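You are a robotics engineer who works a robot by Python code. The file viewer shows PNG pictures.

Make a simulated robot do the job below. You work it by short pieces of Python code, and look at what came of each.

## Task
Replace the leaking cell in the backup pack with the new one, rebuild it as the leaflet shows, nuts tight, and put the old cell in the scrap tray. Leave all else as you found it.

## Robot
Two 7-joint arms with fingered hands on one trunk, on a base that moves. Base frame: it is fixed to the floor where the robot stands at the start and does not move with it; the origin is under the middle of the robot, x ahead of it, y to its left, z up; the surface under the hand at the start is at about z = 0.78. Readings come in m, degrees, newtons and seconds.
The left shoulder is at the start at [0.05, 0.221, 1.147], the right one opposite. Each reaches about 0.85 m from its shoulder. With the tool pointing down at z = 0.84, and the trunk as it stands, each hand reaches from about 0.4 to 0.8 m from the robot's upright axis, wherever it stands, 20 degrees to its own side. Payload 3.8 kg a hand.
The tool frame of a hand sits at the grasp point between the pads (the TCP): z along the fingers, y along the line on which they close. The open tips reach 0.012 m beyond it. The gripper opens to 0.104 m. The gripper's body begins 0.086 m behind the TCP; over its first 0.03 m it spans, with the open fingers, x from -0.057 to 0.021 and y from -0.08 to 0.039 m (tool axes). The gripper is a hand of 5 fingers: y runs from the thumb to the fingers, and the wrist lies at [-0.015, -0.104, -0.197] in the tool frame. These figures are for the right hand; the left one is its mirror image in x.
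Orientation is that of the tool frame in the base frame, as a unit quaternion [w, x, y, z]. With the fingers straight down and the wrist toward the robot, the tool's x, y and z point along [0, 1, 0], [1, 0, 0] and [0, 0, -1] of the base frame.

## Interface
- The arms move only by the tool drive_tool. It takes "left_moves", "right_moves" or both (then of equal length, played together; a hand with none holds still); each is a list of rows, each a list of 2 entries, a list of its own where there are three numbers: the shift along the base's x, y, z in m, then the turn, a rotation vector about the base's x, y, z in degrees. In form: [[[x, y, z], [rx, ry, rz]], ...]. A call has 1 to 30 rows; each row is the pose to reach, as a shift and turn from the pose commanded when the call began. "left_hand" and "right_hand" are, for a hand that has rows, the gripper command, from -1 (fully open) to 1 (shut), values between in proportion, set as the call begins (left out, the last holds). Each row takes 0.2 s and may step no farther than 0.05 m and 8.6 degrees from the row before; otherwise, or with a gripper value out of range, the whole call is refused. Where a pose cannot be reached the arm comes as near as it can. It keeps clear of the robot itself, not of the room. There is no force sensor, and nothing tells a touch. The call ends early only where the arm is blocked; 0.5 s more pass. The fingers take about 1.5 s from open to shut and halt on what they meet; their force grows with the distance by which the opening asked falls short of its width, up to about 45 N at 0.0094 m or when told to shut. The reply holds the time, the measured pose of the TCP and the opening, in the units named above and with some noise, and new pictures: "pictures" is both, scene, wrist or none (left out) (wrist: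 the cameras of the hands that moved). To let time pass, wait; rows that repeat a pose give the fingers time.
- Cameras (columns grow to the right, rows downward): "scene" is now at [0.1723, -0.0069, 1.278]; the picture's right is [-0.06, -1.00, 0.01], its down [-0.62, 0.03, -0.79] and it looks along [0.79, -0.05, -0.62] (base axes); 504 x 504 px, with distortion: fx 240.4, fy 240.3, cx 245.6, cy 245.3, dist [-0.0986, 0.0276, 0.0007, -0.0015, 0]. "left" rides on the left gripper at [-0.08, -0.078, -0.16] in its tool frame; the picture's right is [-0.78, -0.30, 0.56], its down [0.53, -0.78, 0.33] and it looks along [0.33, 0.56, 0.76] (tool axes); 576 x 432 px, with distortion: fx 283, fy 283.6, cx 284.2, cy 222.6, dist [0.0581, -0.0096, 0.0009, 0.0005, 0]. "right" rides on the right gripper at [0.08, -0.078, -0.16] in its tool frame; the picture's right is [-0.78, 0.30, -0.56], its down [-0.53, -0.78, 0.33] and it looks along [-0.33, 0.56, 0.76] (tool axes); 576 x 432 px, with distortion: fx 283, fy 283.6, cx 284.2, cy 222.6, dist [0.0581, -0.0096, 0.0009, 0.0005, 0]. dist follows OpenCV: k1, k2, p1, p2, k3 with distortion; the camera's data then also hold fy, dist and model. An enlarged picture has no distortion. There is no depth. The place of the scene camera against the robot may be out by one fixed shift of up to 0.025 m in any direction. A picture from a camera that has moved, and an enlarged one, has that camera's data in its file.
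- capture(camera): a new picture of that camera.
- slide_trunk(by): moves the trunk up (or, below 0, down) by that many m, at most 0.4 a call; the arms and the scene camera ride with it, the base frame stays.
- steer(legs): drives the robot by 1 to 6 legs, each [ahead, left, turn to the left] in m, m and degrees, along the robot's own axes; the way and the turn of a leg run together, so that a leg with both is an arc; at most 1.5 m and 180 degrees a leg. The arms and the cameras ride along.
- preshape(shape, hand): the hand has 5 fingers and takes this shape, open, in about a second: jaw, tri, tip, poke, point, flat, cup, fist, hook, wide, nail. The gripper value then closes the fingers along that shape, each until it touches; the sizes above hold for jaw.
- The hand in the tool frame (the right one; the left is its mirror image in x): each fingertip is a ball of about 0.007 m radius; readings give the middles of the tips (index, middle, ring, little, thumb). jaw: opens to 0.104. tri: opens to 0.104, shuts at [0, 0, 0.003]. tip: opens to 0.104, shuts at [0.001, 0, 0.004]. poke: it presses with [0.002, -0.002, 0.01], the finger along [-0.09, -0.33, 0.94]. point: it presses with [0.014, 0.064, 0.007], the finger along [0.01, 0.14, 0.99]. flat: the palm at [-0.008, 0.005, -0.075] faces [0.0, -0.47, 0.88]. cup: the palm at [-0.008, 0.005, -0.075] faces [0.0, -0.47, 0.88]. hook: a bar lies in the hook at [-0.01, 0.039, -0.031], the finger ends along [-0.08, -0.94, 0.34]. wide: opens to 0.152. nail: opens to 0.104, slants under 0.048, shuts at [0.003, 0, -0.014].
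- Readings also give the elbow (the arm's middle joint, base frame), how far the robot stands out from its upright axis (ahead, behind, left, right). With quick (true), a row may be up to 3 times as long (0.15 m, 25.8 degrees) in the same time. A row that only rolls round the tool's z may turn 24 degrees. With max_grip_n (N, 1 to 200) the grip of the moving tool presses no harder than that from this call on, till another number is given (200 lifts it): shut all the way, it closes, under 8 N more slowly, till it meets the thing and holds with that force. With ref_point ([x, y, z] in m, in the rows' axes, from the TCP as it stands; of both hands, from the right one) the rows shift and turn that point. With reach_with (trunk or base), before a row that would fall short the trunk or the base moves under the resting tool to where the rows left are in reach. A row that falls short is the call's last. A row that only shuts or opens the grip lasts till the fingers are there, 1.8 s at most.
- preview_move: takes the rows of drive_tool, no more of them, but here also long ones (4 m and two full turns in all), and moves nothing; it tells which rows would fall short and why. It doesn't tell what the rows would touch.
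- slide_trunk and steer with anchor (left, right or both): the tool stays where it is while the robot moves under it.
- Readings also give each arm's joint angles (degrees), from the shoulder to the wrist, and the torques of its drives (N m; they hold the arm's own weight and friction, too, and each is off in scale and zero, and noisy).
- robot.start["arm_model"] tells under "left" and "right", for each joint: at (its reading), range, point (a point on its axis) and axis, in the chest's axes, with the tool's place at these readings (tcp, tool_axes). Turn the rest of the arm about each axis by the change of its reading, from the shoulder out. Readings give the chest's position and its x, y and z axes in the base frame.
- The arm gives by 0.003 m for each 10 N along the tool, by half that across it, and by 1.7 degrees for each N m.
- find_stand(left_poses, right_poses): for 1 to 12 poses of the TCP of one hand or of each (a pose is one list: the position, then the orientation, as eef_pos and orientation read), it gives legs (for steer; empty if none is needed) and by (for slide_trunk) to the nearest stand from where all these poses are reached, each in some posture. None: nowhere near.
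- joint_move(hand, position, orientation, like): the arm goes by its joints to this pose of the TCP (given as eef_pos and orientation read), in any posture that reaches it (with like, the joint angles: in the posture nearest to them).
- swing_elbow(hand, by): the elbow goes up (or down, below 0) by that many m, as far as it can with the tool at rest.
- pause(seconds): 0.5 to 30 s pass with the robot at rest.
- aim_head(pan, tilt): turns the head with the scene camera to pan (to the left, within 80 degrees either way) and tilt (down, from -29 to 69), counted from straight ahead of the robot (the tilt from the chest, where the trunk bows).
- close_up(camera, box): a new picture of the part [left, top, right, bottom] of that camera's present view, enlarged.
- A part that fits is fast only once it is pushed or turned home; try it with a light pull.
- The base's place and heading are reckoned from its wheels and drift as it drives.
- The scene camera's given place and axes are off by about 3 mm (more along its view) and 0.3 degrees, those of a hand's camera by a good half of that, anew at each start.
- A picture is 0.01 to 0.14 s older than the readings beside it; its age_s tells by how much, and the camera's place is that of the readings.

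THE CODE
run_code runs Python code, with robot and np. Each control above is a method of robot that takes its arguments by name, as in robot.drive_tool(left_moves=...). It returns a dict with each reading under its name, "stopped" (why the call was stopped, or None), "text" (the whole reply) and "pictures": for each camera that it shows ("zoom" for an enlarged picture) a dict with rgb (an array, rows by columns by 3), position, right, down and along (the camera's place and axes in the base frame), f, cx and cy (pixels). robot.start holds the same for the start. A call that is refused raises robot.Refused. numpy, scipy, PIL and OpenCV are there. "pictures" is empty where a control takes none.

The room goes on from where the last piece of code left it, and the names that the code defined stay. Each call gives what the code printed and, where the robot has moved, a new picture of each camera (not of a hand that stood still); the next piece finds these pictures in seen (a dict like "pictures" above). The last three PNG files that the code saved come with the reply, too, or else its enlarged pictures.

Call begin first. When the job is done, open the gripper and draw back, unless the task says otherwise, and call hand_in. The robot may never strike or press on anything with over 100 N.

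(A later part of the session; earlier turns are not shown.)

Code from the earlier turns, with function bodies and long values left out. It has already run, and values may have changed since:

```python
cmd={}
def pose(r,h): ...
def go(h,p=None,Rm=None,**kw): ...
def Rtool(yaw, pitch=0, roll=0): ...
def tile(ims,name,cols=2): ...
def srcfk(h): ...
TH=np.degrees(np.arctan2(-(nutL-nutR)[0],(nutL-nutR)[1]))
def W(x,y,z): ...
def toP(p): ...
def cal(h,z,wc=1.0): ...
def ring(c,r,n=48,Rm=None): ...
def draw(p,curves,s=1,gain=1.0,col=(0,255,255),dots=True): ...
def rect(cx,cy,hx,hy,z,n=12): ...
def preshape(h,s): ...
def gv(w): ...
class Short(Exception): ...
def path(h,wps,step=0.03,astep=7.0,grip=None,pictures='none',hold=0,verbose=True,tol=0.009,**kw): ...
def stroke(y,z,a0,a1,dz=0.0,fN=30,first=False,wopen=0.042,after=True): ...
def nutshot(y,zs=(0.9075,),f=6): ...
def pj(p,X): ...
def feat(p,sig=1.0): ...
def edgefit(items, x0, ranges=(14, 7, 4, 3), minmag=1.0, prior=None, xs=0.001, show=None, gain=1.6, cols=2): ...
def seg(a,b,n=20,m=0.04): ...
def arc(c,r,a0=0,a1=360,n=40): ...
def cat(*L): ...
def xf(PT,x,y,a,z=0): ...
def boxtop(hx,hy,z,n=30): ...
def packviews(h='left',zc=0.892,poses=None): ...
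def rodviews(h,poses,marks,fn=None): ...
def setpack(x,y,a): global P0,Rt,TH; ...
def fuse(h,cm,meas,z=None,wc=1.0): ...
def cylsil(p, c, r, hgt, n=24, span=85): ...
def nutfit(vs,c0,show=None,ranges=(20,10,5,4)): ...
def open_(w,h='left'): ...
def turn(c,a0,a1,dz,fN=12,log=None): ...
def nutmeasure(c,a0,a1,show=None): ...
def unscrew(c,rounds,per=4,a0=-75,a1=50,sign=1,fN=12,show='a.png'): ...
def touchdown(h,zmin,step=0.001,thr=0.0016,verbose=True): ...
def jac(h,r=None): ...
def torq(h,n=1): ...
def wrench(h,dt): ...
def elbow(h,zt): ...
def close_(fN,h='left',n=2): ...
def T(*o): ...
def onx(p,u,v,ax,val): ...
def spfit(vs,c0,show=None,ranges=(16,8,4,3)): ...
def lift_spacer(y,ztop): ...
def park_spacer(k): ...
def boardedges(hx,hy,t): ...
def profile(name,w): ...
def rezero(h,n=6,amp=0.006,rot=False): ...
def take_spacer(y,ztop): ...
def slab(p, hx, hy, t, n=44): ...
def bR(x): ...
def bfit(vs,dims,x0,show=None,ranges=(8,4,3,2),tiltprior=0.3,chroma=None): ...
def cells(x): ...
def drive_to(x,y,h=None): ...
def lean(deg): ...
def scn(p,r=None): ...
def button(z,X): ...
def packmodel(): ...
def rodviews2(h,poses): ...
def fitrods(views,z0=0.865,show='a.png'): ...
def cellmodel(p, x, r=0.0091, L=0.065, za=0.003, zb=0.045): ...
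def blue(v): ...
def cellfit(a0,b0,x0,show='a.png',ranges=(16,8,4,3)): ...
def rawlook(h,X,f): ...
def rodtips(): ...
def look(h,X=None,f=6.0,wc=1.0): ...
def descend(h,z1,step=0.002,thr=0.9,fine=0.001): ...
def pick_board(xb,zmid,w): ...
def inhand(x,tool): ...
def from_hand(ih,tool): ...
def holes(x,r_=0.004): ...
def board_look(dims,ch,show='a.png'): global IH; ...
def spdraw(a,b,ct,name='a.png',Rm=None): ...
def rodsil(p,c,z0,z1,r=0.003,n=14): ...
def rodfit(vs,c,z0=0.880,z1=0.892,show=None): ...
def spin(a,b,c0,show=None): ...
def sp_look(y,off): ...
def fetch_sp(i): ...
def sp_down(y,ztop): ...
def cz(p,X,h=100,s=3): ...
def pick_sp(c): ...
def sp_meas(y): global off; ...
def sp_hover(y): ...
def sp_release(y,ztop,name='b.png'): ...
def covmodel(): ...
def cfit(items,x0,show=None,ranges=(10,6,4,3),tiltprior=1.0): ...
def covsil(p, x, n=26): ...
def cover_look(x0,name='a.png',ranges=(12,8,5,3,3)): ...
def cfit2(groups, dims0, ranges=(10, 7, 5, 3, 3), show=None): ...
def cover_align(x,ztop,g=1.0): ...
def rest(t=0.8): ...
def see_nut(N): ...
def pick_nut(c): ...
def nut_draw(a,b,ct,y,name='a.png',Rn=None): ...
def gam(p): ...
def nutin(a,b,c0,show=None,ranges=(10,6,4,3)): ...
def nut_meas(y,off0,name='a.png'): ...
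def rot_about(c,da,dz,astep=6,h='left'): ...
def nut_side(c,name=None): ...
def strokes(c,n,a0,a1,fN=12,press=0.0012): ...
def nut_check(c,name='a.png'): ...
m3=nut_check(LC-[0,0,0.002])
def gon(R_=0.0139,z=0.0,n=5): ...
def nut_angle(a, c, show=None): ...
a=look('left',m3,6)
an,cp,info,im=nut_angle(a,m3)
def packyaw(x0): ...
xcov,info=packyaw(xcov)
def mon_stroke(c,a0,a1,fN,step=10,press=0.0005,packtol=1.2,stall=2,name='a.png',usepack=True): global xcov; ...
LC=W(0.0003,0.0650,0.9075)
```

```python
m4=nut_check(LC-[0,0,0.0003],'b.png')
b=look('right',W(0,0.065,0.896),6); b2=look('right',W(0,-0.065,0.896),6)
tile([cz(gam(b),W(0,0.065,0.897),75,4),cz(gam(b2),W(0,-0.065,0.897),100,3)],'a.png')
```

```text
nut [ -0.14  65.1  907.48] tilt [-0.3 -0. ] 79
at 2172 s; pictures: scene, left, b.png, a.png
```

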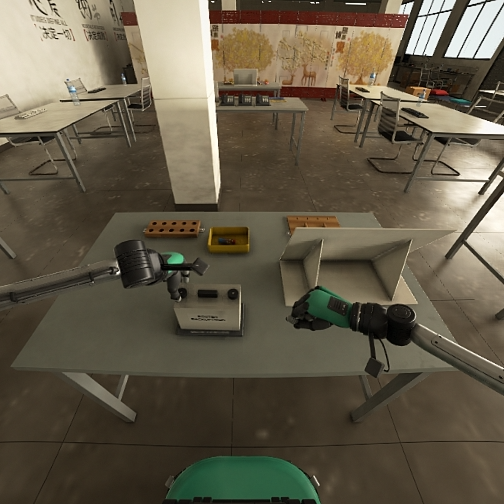

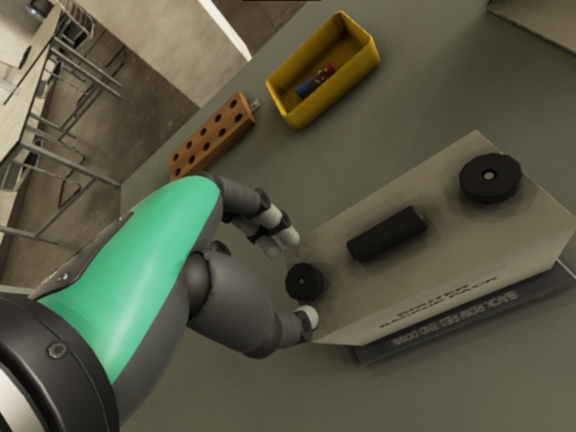

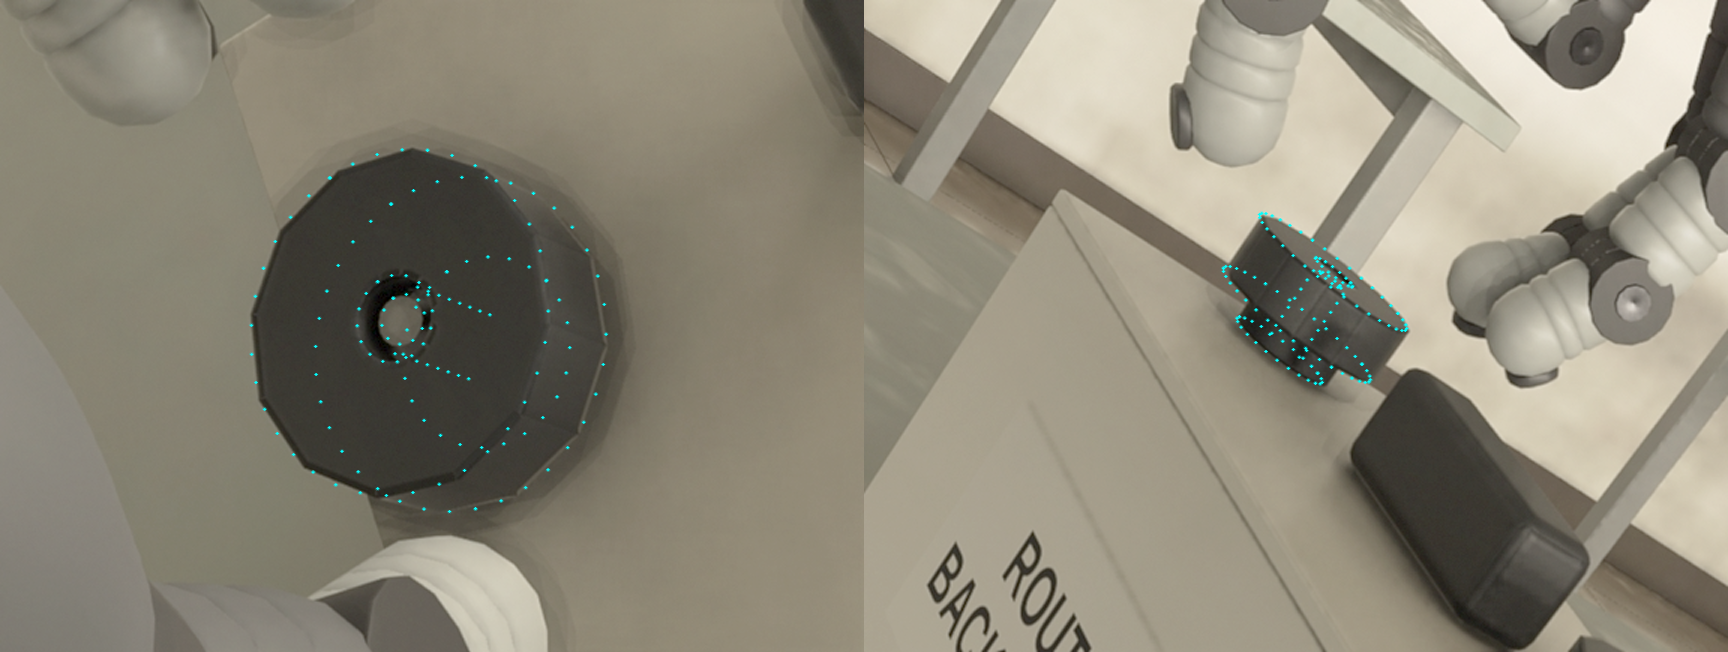

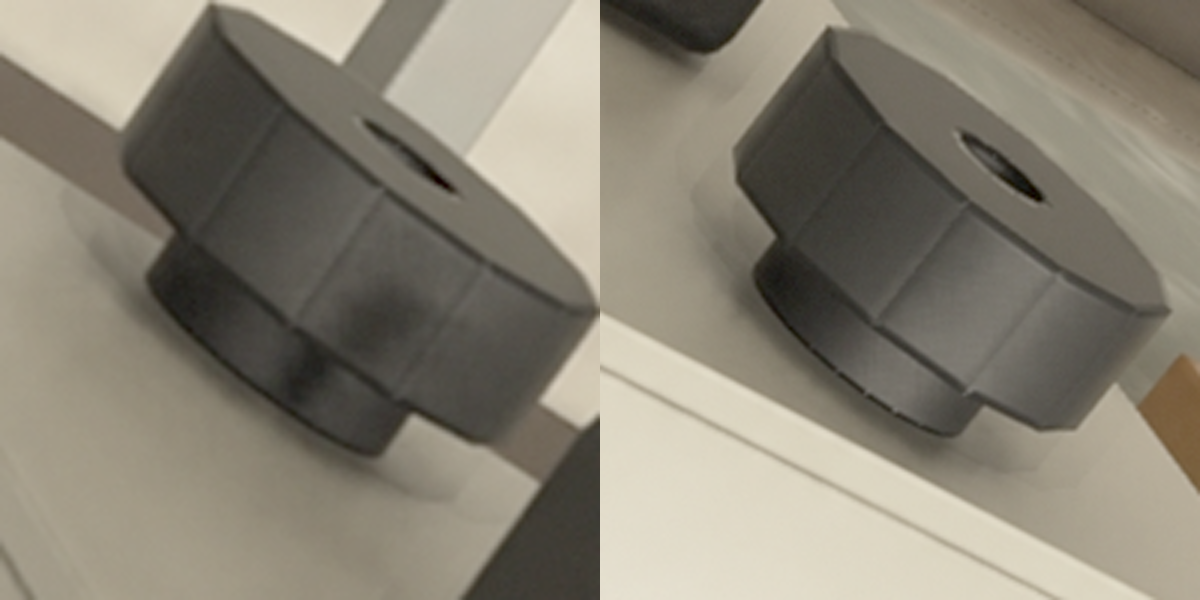

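```python
LC=W(0.0003,0.0650,0.9073)
elbow('left',1.15)
tot=mon_stroke(LC,50,-70,12)
```

```text
elbow [56.1, 50.5, -74.3, 109.8, 31.6, -66.7, 65.2] [0.3001, 0.2795, 1.1576] [-0.6  0.2 -0.1]
start nut 29.5 w 0.017
hand 40 nut +5.3 tot 5.3 pack +0.01 inl 41 c [-0.2 65.8] ea 0.1 tq [-0.67, 0.0, 0.15] w 16.5 tips x [-9.  8. -0.] y [ 16.  15. -19.]
hand 30 nut +8.8 tot 14.1 pack -0.04 inl 33 c [-0.2 65. ] ea 0.2 tq [-1.0, 0.23, 0.1] w 17.2 tips x [-9.  8. -0.] y [ 16.  15. -19.]
hand 20 nut +10.5 tot 24.6 pack +0.04 inl 34 c [ 0.  65.3] ea 0.3 tq [-0.66, 0.03, 0.11] w 17.2 tips x [-9.  8. -0.] y [ 16.  15. -19.]
hand 10 nut +10.6 tot 35.1 pack +0.06 inl 46 c [ 0.1 65.5] ea -0.1 tq [-0.62, 0.24, 0.04] w 17.2 tips x [-9.  8. -0.] y [ 16.  15. -19.]
hand 0 nut +9.1 tot 44.3 pack +0.06 inl 33 c [ 0.  65.5] ea -0.1 tq [-0.63, 0.39, 0.05] w 16.8 tips x [-9.  8. -0.] y [ 16.  15. -19.]
hand -10 nut +6.0 tot 50.3 pack +0.12 inl 31 c [ 0.2 65.3] ea 0.2 tq [-0.46, 0.61, 0.08] w 16.7 tips x [-10.   8.   0.] y [ 15.  15. -18.]
hand -20 nut +12.0 tot 62.3 pack +0.14 inl 30 c [ 0.3 65.1] ea -0.0 tq [-0.47, 0.8, 0.05] w 16.7 tips x [-10.   8.   0.] y [ 15.  15. -18.]
hand -30 nut +9.6 tot 71.9 pack +0.13 inl 33 c [-0.  65.2] ea 0.0 tq [-0.45, 0.78, 0.04] w 17.2 tips x [-10.   8.   0.] y [ 15.  15. -18.]
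hand -40 nut +8.3 tot 80.2 pack +0.13 inl 32 c [-0.2 65.2] ea -0.1 tq [-0.17, 1.12, 0.01] w 17.2 tips x [-10.   8.   0.] y [ 15.  15. -18.]
hand -50 nut +10.2 tot 90.4 pack +0.10 inl 34 c [ 0.3 64.9] ea 0.3 tq [0.01, 0.87, -0.02] w 17.2 tips x [-10.   8.  -1.] y [ 15.  15. -18.]
hand -60 nut +7.9 tot 98.3 pack +0.07 inl 35 c [ 0.2 64.6] ea 0.1 tq [0.1, 0.81, -0.04] w 17.0 tips x [-10.   8.  -1.] y [ 15.  15. -18.]
hand -70 nut +8.0 tot 106.3 pack +0.04 inl 34 c [-0.8 65.5] ea 0.3 tq [0.26, 0.77, -0.08] w 17.0 tips x [-10.   8.  -1.] y [ 15.  15. -18.]
released 12.2 1.0
at 2191 s; pictures: scene, right, left, a.png
```

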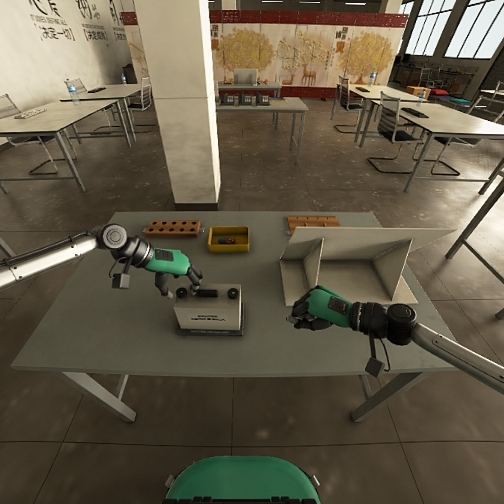

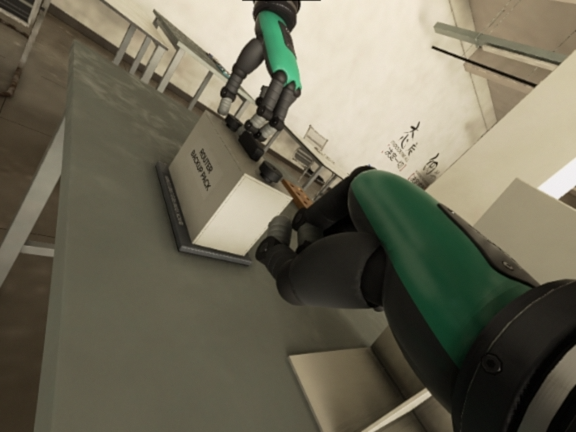

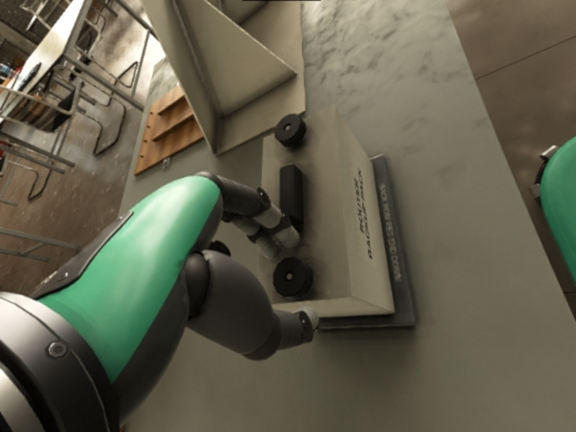

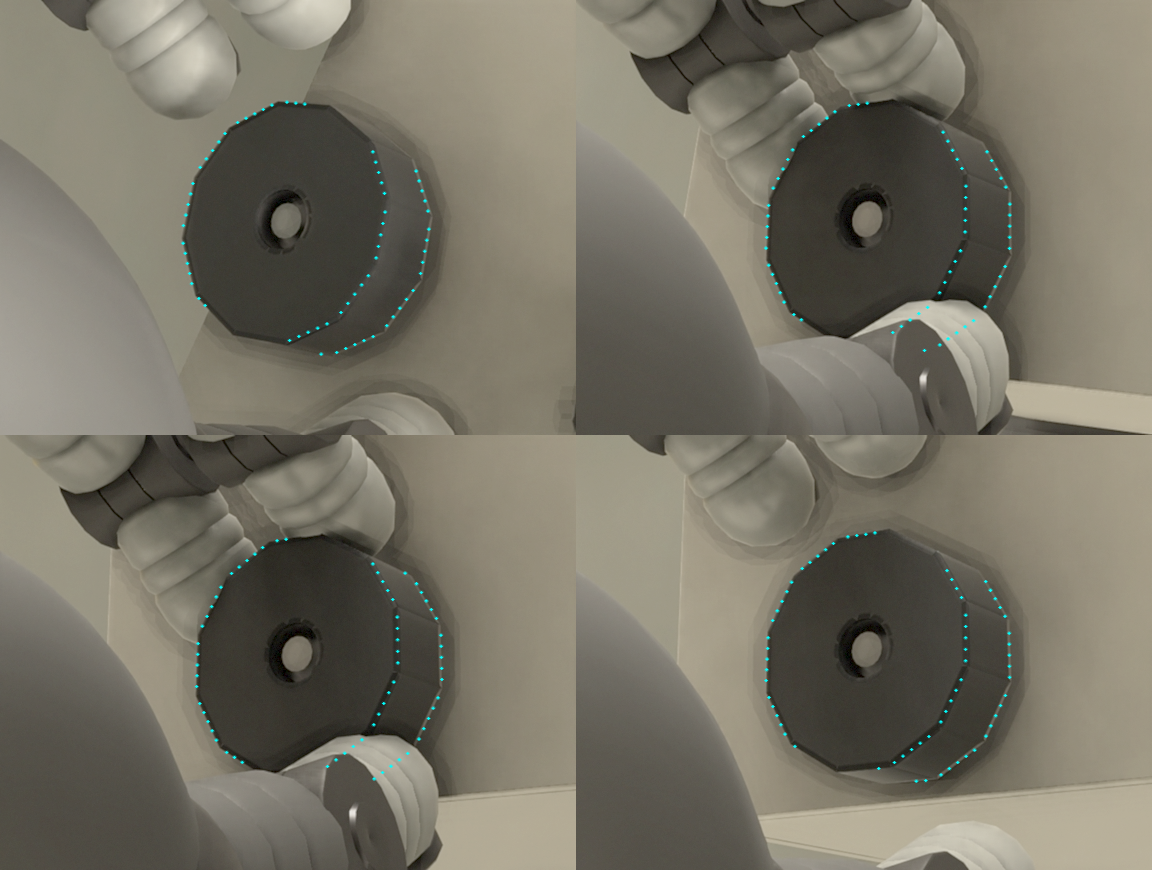

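```python
go('left',LC+[0,0,0.03],Rtool(TH-40),astep=7,step=0.008,verbose=False)
go('left',W(0,-0.065,0.94),Rtool(TH),astep=7,verbose=False)
elbow('left',1.15)
RC=W(0.0,-0.0651,0.9078)
n5=nut_check(RC,'b.png')
tot=mon_stroke(RC,45,-62,12,step=10.7)
RC[2]-=0.0003
if tot>95: tot=mon_stroke(RC,45,-62,12,step=10.7)
```

```text
nut [ -0.43 -66.11 908.11] tilt [-0.5  1.9] 70
start nut 19.2 w 0.0215
hand 34 nut +7.6 tot 7.6 pack -0.00 inl 50 c [ -0.5 -65.5] ea -0.1 tq [-0.79, -0.07, 0.11] w 19.5 tips x [-8. 10. -1.] y [ 16.  16. -19.]
hand 23 nut +10.0 tot 17.6 pack +0.09 inl 45 c [ -0.6 -65.2] ea -0.0 tq [-0.97, -0.43, 0.06] w 20.9 tips x [-8. 10. -1.] y [ 16.  16. -19.]
hand 12 nut +11.8 tot 29.4 pack +0.00 inl 42 c [ -0.7 -65.2] ea 0.1 tq [-0.9, 0.23, 0.07] w 19.4 tips x [-9. 10. -1.] y [ 15.  16. -19.]
hand 2 nut +9.7 tot 39.1 pack -0.01 inl 42 c [ -1.  -64.8] ea 0.4 tq [-1.01, 0.06, 0.07] w 19.4 tips x [-9. 10. -1.] y [ 15.  16. -19.]
hand -8 nut +10.7 tot 49.8 pack -0.01 inl 36 c [ -0.6 -65.6] ea 0.2 tq [-0.87, 0.27, 0.03] w 19.4 tips x [-9. 10. -1.] y [ 15.  16. -19.]
hand -19 nut +10.7 tot 60.6 pack +0.01 inl 33 c [ -0.6 -65.7] ea 0.2 tq [-0.78, 0.14, -0.01] w 19.1 tips x [-8. 10. -1.] y [ 16.  16. -19.]
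hand -29 nut +10.6 tot 71.2 pack -0.03 inl 27 c [ -0.8 -65.2] ea 0.2 tq [-0.71, 0.37, -0.03] w 19.1 tips x [-8. 10. -1.] y [ 16.  16. -19.]
hand -40 nut +13.6 tot 84.8 pack -0.02 inl 29 c [ -0.7 -65. ] ea 0.2 tq [-0.38, 0.61, 0.03] w 19.1 tips x [-8. 10. -0.] y [ 16.  16. -19.]
hand -51 nut +9.0 tot 93.9 pack -0.01 inl 26 c [ -0.3 -65.5] ea 0.0 tq [-0.39, 0.67, 0.01] w 19.1 tips x [-8. 10. -1.] y [ 16.  16. -18.]
hand -62 nut +11.6 tot 105.5 pack -0.05 inl 23 c [ -0.4 -65.2] ea -0.0 tq [-0.17, 0.34, -0.05] w 19.1 tips x [-8. 10. -1.] y [ 16.  16. -18.]
released 6.5 -2.8
start nut 6.2 w 0.0185
hand 34 nut +5.9 tot 5.9 pack -0.00 inl 45 c [ -0.6 -65.8] ea 0.1 tq [-0.56, 0.4, 0.15] w 18.0 tips x [-9.  9. -0.] y [ 15.  14. -20.]
hand 23 nut +10.2 tot 16.2 pack -0.01 inl 45 c [ -1. -66.] ea -0.0 tq [-0.56, 0.49, 0.08] w 17.8 tips x [-9.  9. -0.] y [ 15.  14. -20.]
hand 12 nut +9.0 tot 25.1 pack -0.00 inl 42 c [ -1.6 -65.5] ea 0.3 tq [-0.17, 0.46, 0.03] w 17.3 tips x [-7.  9. -0.] y [ 14.  14. -20.]
hand 2 nut +10.8 tot 35.9 pack -0.02 inl 40 c [ -0.9 -65.6] ea 0.3 tq [-0.17, 0.43, -0.02] w 17.4 tips x [-7.  8.  0.] y [ 14.  15. -20.]
hand -8 nut +7.5 tot 43.5 pack -0.01 inl 39 c [ -0.8 -65.2] ea 0.2 tq [-0.25, 0.27, -0.01] w 16.1 tips x [-10.  10.   0.] y [ 15.  14. -18.]
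hand -19 nut +4.5 tot 48.0 pack -0.01 inl 36 c [ -0.5 -65.7] ea 0.3 tq [-0.17, 0.39, 0.01] w 16.1 tips x [-10.  10.  -1.] y [ 15.  14. -19.]
hand -29 nut +8.9 tot 56.9 pack -0.03 inl 28 c [ -0.2 -64.8] ea 0.5 tq [-0.33, 0.69, -0.04] w 17.0 tips x [-10.   8.  -1.] y [ 15.  14. -19.]
hand -40 nut +10.0 tot 66.9 pack -0.02 inl 29 c [ -0.4 -65.2] ea 0.4 tq [-0.01, 0.5, -0.08] w 17.0 tips x [-9.  8. -1.] y [ 14.  14. -19.]
hand -51 nut +8.8 tot 75.7 pack +0.06 inl 32 c [ -0.3 -65.3] ea 0.5 tq [0.08, -0.05, -0.11] w 17.3 tips x [-10.   8.   0.] y [ 14.  14. -20.]
hand -62 nut +7.9 tot 83.6 pack +0.06 inl 22 c [ -0.7 -65.2] ea 0.4 tq [0.24, 0.04, -0.05] w 17.0 tips x [-9.  8.  0.] y [ 16.  14. -20.]
released 11.6 1.0
at 2230 s; pictures: scene, left, b.png, a.png
```

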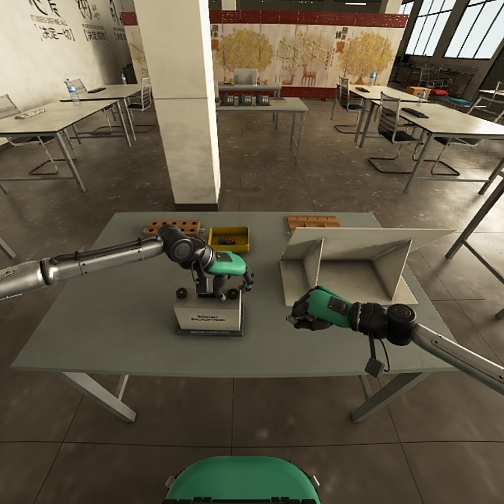

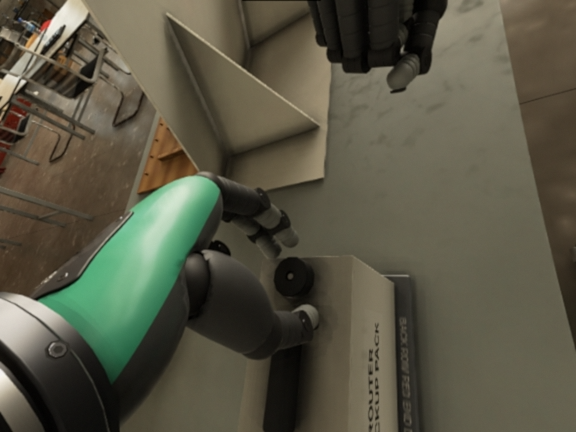

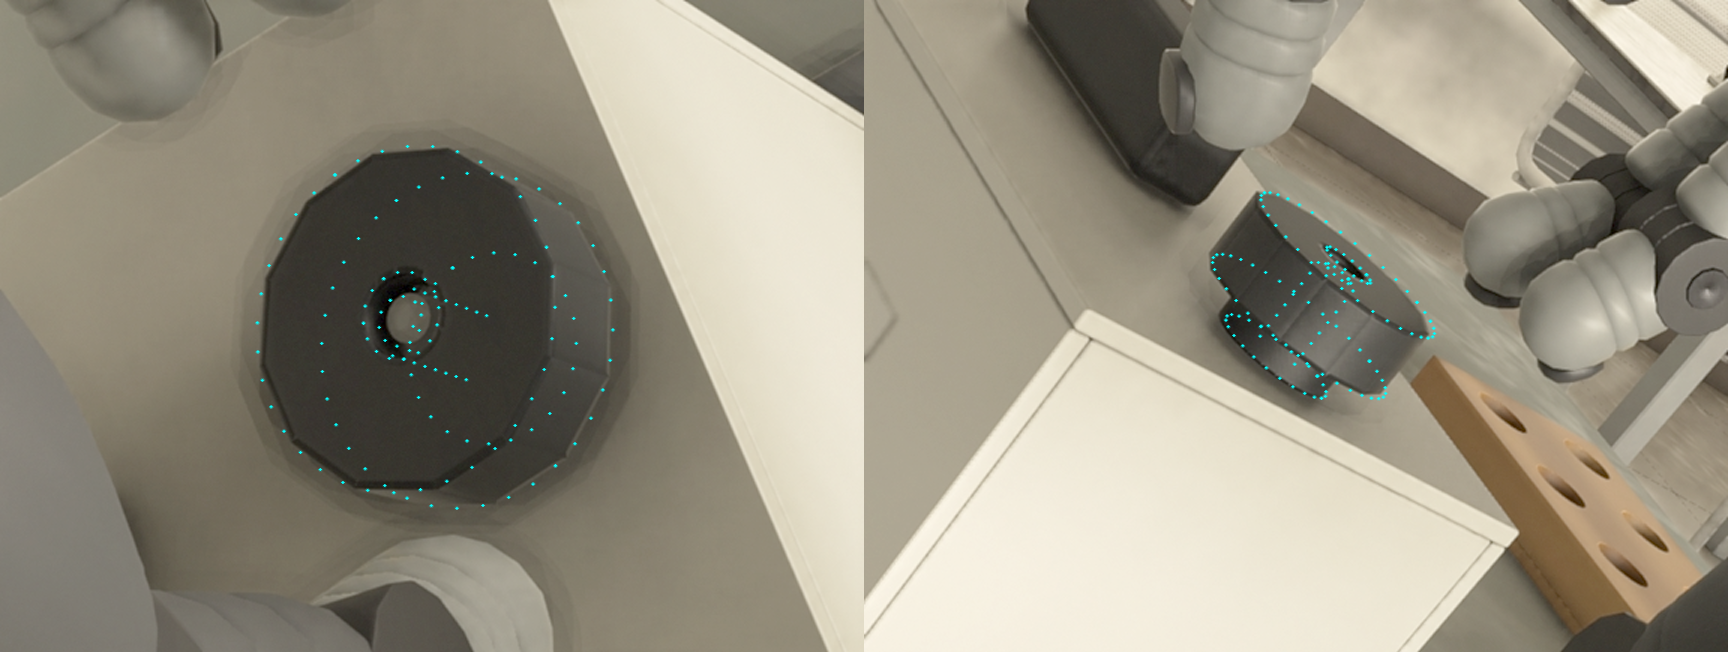

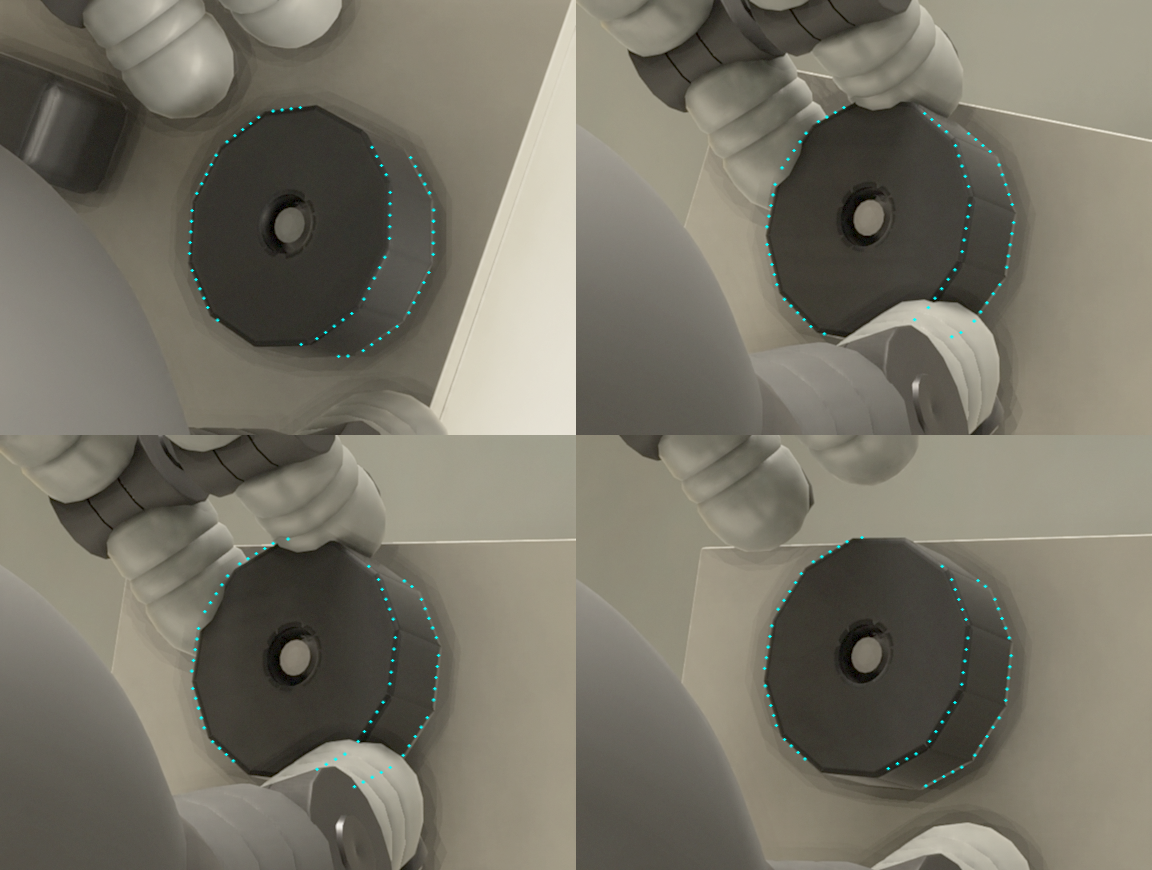

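```python
RC=W(-0.0004,-0.0652,0.9072)
tot=mon_stroke(RC,45,-62,18,step=10.7,press=0.001)
```

```text
start nut 13.1 w 0.0188
hand 34 nut +0.5 tot 0.5 pack -0.14 inl 34 c [ -0.5 -65.7] ea 0.4 tq [-0.99, 0.14, 0.1] w 18.5 tips x [-9.  8. -2.] y [ 16.  14. -18.]
hand 23 nut +0.3 tot 0.8 pack -0.15 inl 37 c [ -0.3 -66.4] ea 0.5 tq [-0.98, 0.92, 0.09] w 18.4 tips x [-9. 10. -4.] y [ 16.  13. -17.]
released 12.9 -0.6
at 2240 s; pictures: scene, left, a.png
```

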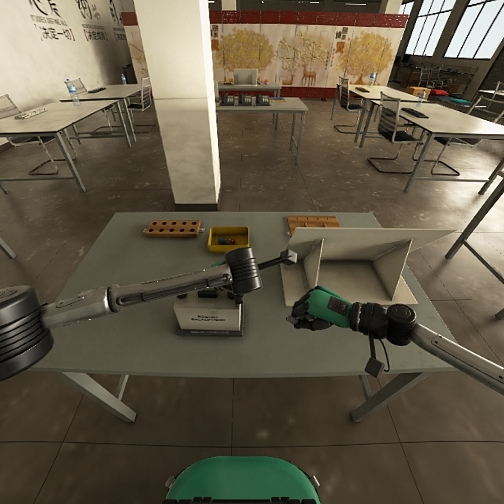

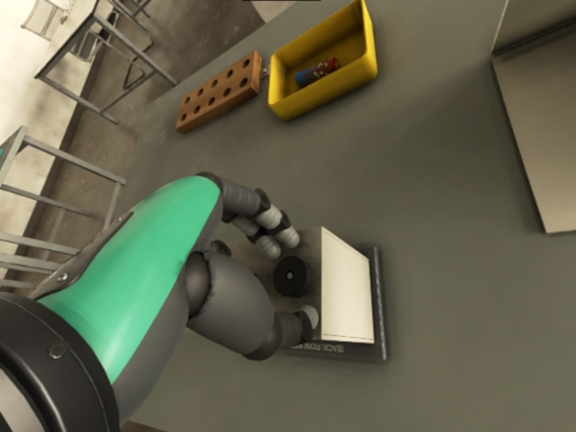

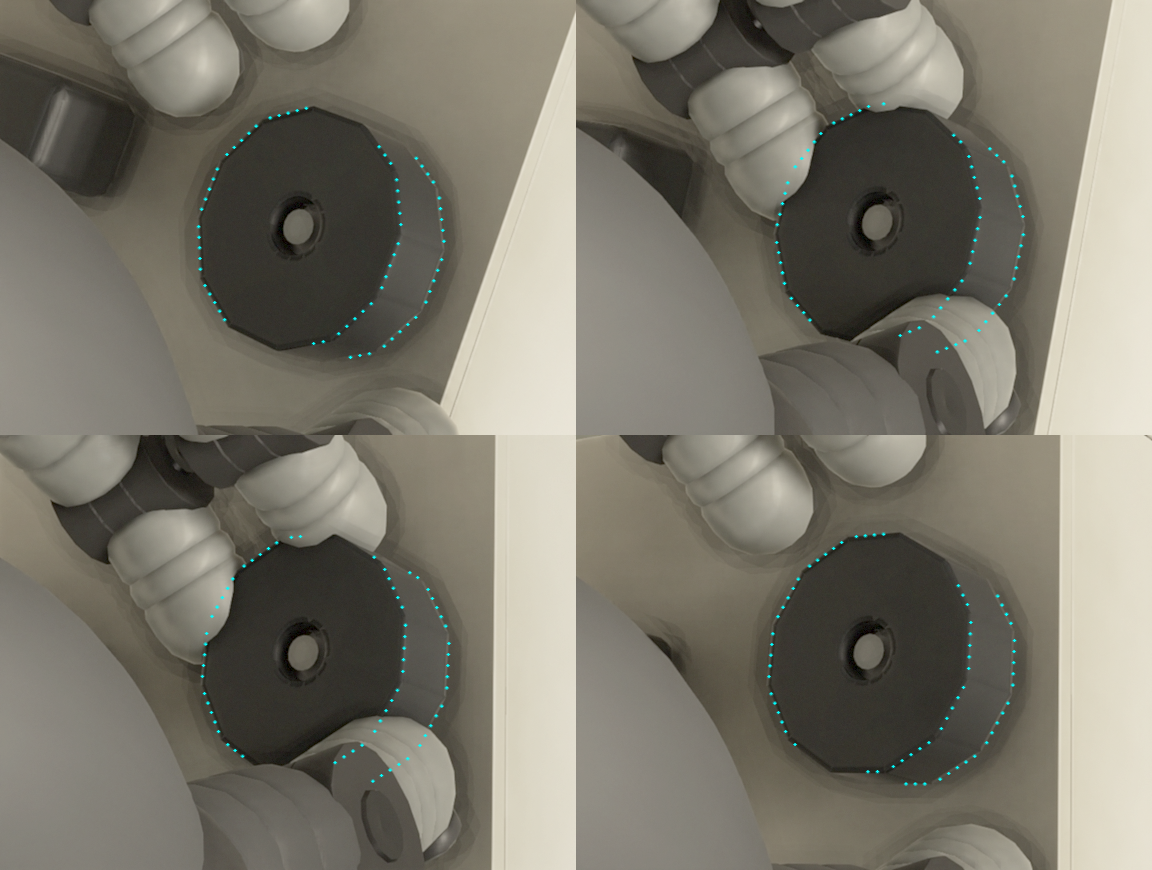

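```python
tot=mon_stroke(RC,30,-50,20,step=8,press=0.001,stall=7)
```

```text
start nut 13.0 w 0.0177
hand 22 nut +0.0 tot 0.0 pack +0.02 inl 34 c [ -0.2 -65.8] ea 0.1 tq [-0.01, 0.05, -0.09] w 17.7 tips x [-8.  9. -3.] y [ 15.  15. -17.]
hand 14 nut +0.6 tot 0.7 pack +0.15 inl 41 c [  0.3 -65.8] ea 0.3 tq [-0.07, 0.14, -0.08] w 17.6 tips x [-8.  9. -4.] y [ 15.  14. -18.]
hand 6 nut +5.1 tot 5.8 pack +0.06 inl 35 c [  0.3 -65.2] ea 0.5 tq [-0.04, 0.04, -0.18] w 17.6 tips x [-8.  9. -4.] y [ 15.  14. -18.]
hand -2 nut +7.7 tot 13.4 pack +0.04 inl 31 c [ -0.8 -65.3] ea 0.4 tq [-0.19, 0.02, -0.17] w 17.6 tips x [-8.  9. -3.] y [ 15.  14. -18.]
hand -10 nut +8.9 tot 22.3 pack +0.06 inl 38 c [ -0.4 -65.1] ea 0.3 tq [-0.41, -0.25, -0.29] w 18.2 tips x [-10.  10.  -2.] y [ 14.  15. -19.]
hand -18 nut +6.7 tot 29.1 pack -0.09 inl 29 c [ -0.5 -64.9] ea 0.6 tq [-0.68, -0.06, -0.27] w 18.2 tips x [-10.  10.  -2.] y [ 14.  15. -19.]
hand -26 nut +5.9 tot 35.0 pack -0.09 inl 32 c [ -0.9 -65.2] ea 0.8 tq [-0.76, 0.12, -0.29] w 18.2 tips x [-10.  10.  -2.] y [ 14.  15. -19.]
hand -34 nut -0.4 tot 34.5 pack -0.04 inl 30 c [  0.6 -63.6] ea 0.6 tq [-1.21, 0.05, -0.36] w 18.2 tips x [-10.  10.  -1.] y [ 12.  16. -18.]
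hand -42 nut +0.8 tot 35.3 pack -0.10 inl 36 c [  0.6 -65.1] ea 0.4 tq [-0.58, 0.37, -0.22] w 17.6 tips x [-10.  10.   6.] y [ 13.  15. -18.]
hand -50 nut +1.6 tot 36.9 pack -0.10 inl 26 c [ -0.4 -65.5] ea 0.4 tq [-0.18, 0.7, -0.09] w 17.4 tips x [-10.   9.   1.] y [ 15.  15. -18.]
released 6.0 0.1
at 2253 s; pictures: scene, left, a.png
```

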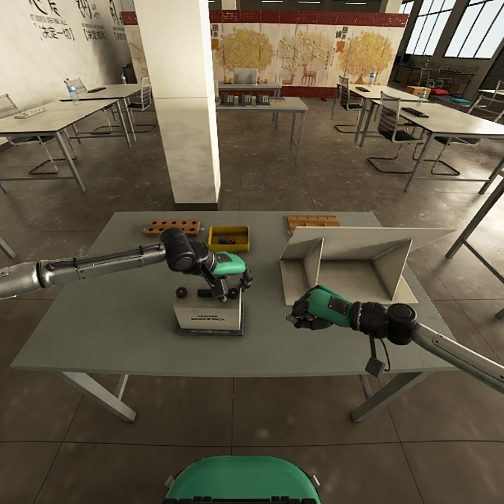

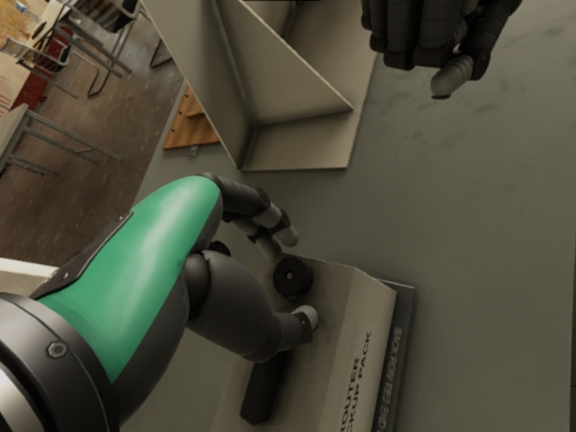

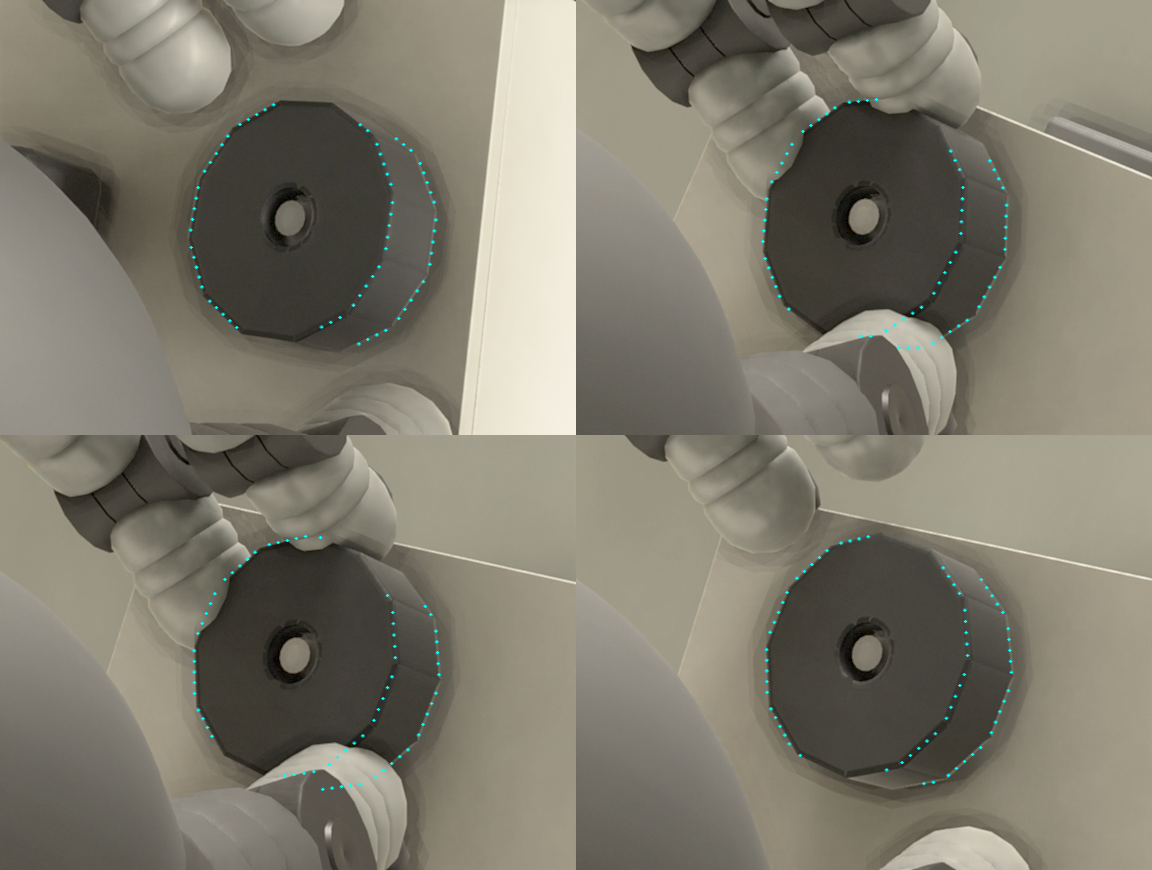

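```python
tot=mon_stroke(RC,30,-42,24,step=8,press=0.001,stall=6)
```

```text
start nut 8.1 w 0.0174
hand 22 nut -0.1 tot -0.1 pack +0.00 inl 41 c [ -0.9 -65.3] ea 0.3 tq [-0.47, -0.17, -0.13] w 16.9 tips x [-9.  9. -3.] y [ 15.  14. -18.]
hand 14 nut +0.2 tot 0.1 pack -0.04 inl 39 c [ -0.3 -65.7] ea 0.7 tq [-0.68, 0.39, -0.02] w 17.9 tips x [-9. 10. -3.] y [ 15.  13. -19.]
hand 6 nut +0.3 tot 0.4 pack +0.04 inl 38 c [ -0.4 -66.3] ea 0.5 tq [-0.23, 1.23, 0.01] w 17.4 tips x [-9.  8.  3.] y [ 16.  12. -19.]
hand -2 nut -0.2 tot 0.3 pack +0.03 inl 30 c [ -0.5 -66.1] ea 0.7 tq [-0.2, 1.79, 0.07] w 17.2 tips x [-9.  9.  1.] y [ 16.  11. -18.]
hand -10 nut +0.0 tot 0.3 pack +0.03 inl 29 c [ -1.  -66.4] ea 0.9 tq [-0.1, 1.76, 0.0] w 17.1 tips x [-8. 10. -2.] y [ 17.  10. -18.]
hand -18 nut +19.1 tot 19.4 pack +0.05 inl 11 c [ -1.1 -66.6] ea 0.7 tq [0.23, 2.15, 0.18] w 12.3 tips x [-14.   9.   7.] y [ 14.   8. -13.]
hand -26 nut +11.9 tot 31.3 pack -0.75 inl 16 c [  0.3 -65.9] ea 0.2 tq [0.81, 1.29, 0.22] w 4.0 tips x [-7.  9. 11.] y [14.  4. -6.]
released 4.1 2.7
at 2266 s; pictures: scene, left, a.png
```

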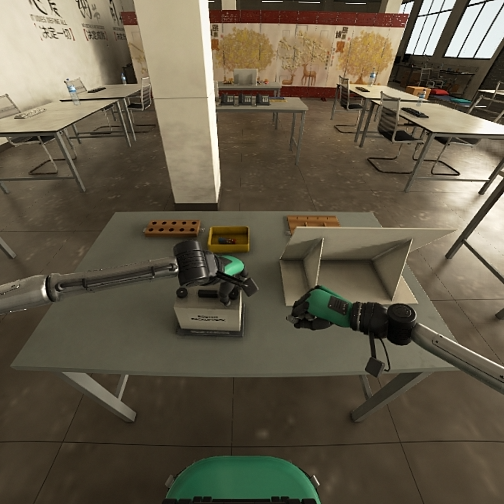

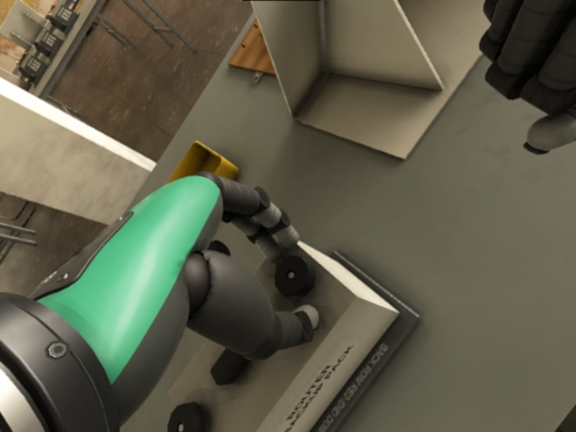

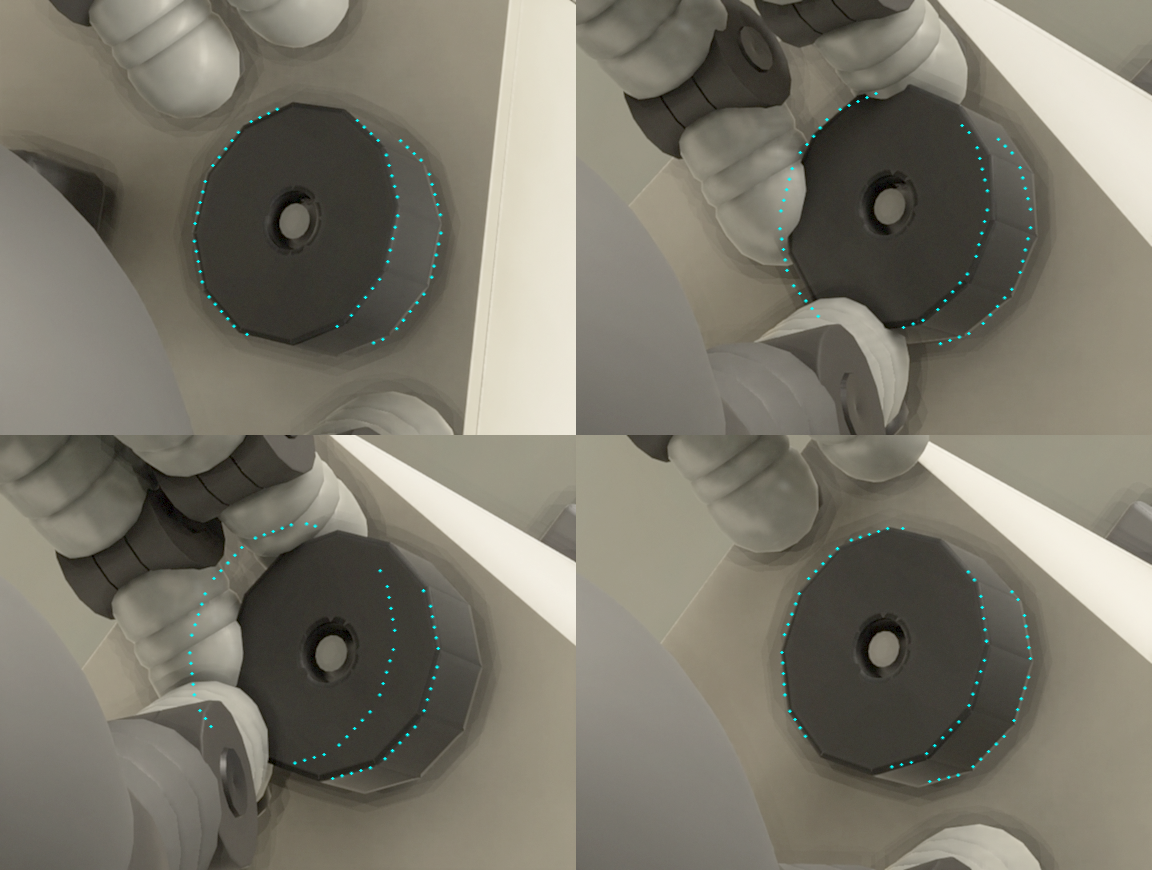

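```python
n6=nut_check(RC,'b.png')
go('left',W(0,-0.065,0.94),verbose=False)
go('left',W(0,0.065,0.94),verbose=False)
elbow('left',1.15)
m5=nut_check(W(0,0.065,0.9072),'c.png')
an,cp,info,im=nut_angle(look('left',m5,6),np.r_[m5[:2],0.9071]); print(an,cp)
LC=np.r_[(m5[:2]+W(*cp)[:2])/2,0.9071]
tot=mon_stroke(LC,50,-70,18,step=8,press=0.001,stall=4)
```

```text
nut [ -1.59 -65.14 906.68] tilt [-0.3  0.1] 40
elbow [53.7, 50.3, -69.1, 111.3, 32.4, -70.0, 62.3] [0.2949, 0.2819, 1.1516] [-0.6  1.7 -0.6]
nut [  0.8   64.21 906.93] tilt [-0.2  0.2] 78
12.696905070541046 [0.0008 0.0643 0.9071]
start nut 12.9 w 0.0189
hand 42 nut +0.8 tot 0.8 pack -0.11 inl 42 c [-0.2 64.3] ea 0.3 tq [-0.17, 0.32, 0.05] w 18.4 tips x [-9.  9. -2.] y [ 14.  13. -20.]
hand 34 nut +2.3 tot 3.1 pack -0.05 inl 36 c [ 0.8 63.3] ea -0.0 tq [-0.43, 0.68, 0.08] w 17.6 tips x [-8.  9. -0.] y [ 16.  12. -20.]
hand 26 nut +2.4 tot 5.5 pack -0.03 inl 31 c [ 0.2 63.6] ea 0.1 tq [0.02, 1.08, 0.06] w 17.7 tips x [-8.  9.  0.] y [ 16.  12. -19.]
hand 18 nut +7.8 tot 13.3 pack -0.04 inl 34 c [ 0.3 63.6] ea 0.4 tq [0.01, 1.06, 0.08] w 17.6 tips x [-10.   9.   0.] y [ 15.  12. -19.]
hand 10 nut +6.8 tot 20.1 pack -0.04 inl 41 c [ 0.6 63.7] ea 0.5 tq [0.19, 1.22, 0.08] w 17.6 tips x [-10.   9.   1.] y [ 15.  12. -19.]
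hand 2 nut +6.3 tot 26.4 pack -0.02 inl 38 c [ 0.  63.2] ea 0.6 tq [0.25, 1.06, 0.05] w 17.6 tips x [-10.   9.   1.] y [ 15.  11. -20.]
hand -6 nut +4.0 tot 30.4 pack -0.02 inl 36 c [ 0.2 63.1] ea 0.3 tq [0.13, 1.17, 0.12] w 17.2 tips x [-9.  9. -1.] y [ 16.  11. -20.]
hand -14 nut +7.3 tot 37.7 pack -0.03 inl 40 c [ 0.5 62.6] ea 0.7 tq [0.32, 1.29, 0.05] w 17.3 tips x [-9.  9. -1.] y [ 16.  11. -20.]
hand -22 nut +6.8 tot 44.5 pack -0.06 inl 34 c [ 0.2 62.6] ea 0.4 tq [0.68, 0.93, 0.07] w 17.3 tips x [-9.  9. -1.] y [ 16.  11. -20.]
hand -30 nut +4.9 tot 49.5 pack -0.08 inl 30 c [-0.5 62.5] ea 0.3 tq [0.77, 0.66, 0.0] w 16.9 tips x [-9. 10. -1.] y [ 16.  10. -20.]
hand -38 nut +8.2 tot 57.6 pack +0.01 inl 30 c [-0.3 62.9] ea 0.5 tq [0.95, 0.37, 0.03] w 16.9 tips x [-8.  9. -1.] y [ 16.  10. -20.]
hand -46 nut +5.5 tot 63.1 pack +0.02 inl 24 c [-0.9 63.3] ea 0.8 tq [0.98, 0.22, 0.02] w 16.6 tips x [-8.  9. -1.] y [ 16.  10. -20.]
hand -54 nut +8.1 tot 71.2 pack -0.02 inl 28 c [-0.3 62.7] ea 0.9 tq [0.97, -0.32, 0.02] w 16.6 tips x [-8.  9. -0.] y [ 16.  10. -19.]
hand -62 nut +1.7 tot 72.9 pack +0.54 inl 9 c [ 0.8 64.8] ea 0.7 tq [1.06, -0.76, 0.12] w 15.2 tips x [-8.  9.  9.] y [ 16.   8. -15.]
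hand -70 nut -4.4 tot 68.5 pack +0.62 inl 6 c [ 0.6 64.6] ea 0.5 tq [1.43, -1.65, 0.3] w 15.0 tips x [-8. 10.  5.] y [ 16.   6. -15.]
released 1.8 2.6
at 2290 s; pictures: scene, left, b.png, c.png, a.png
```

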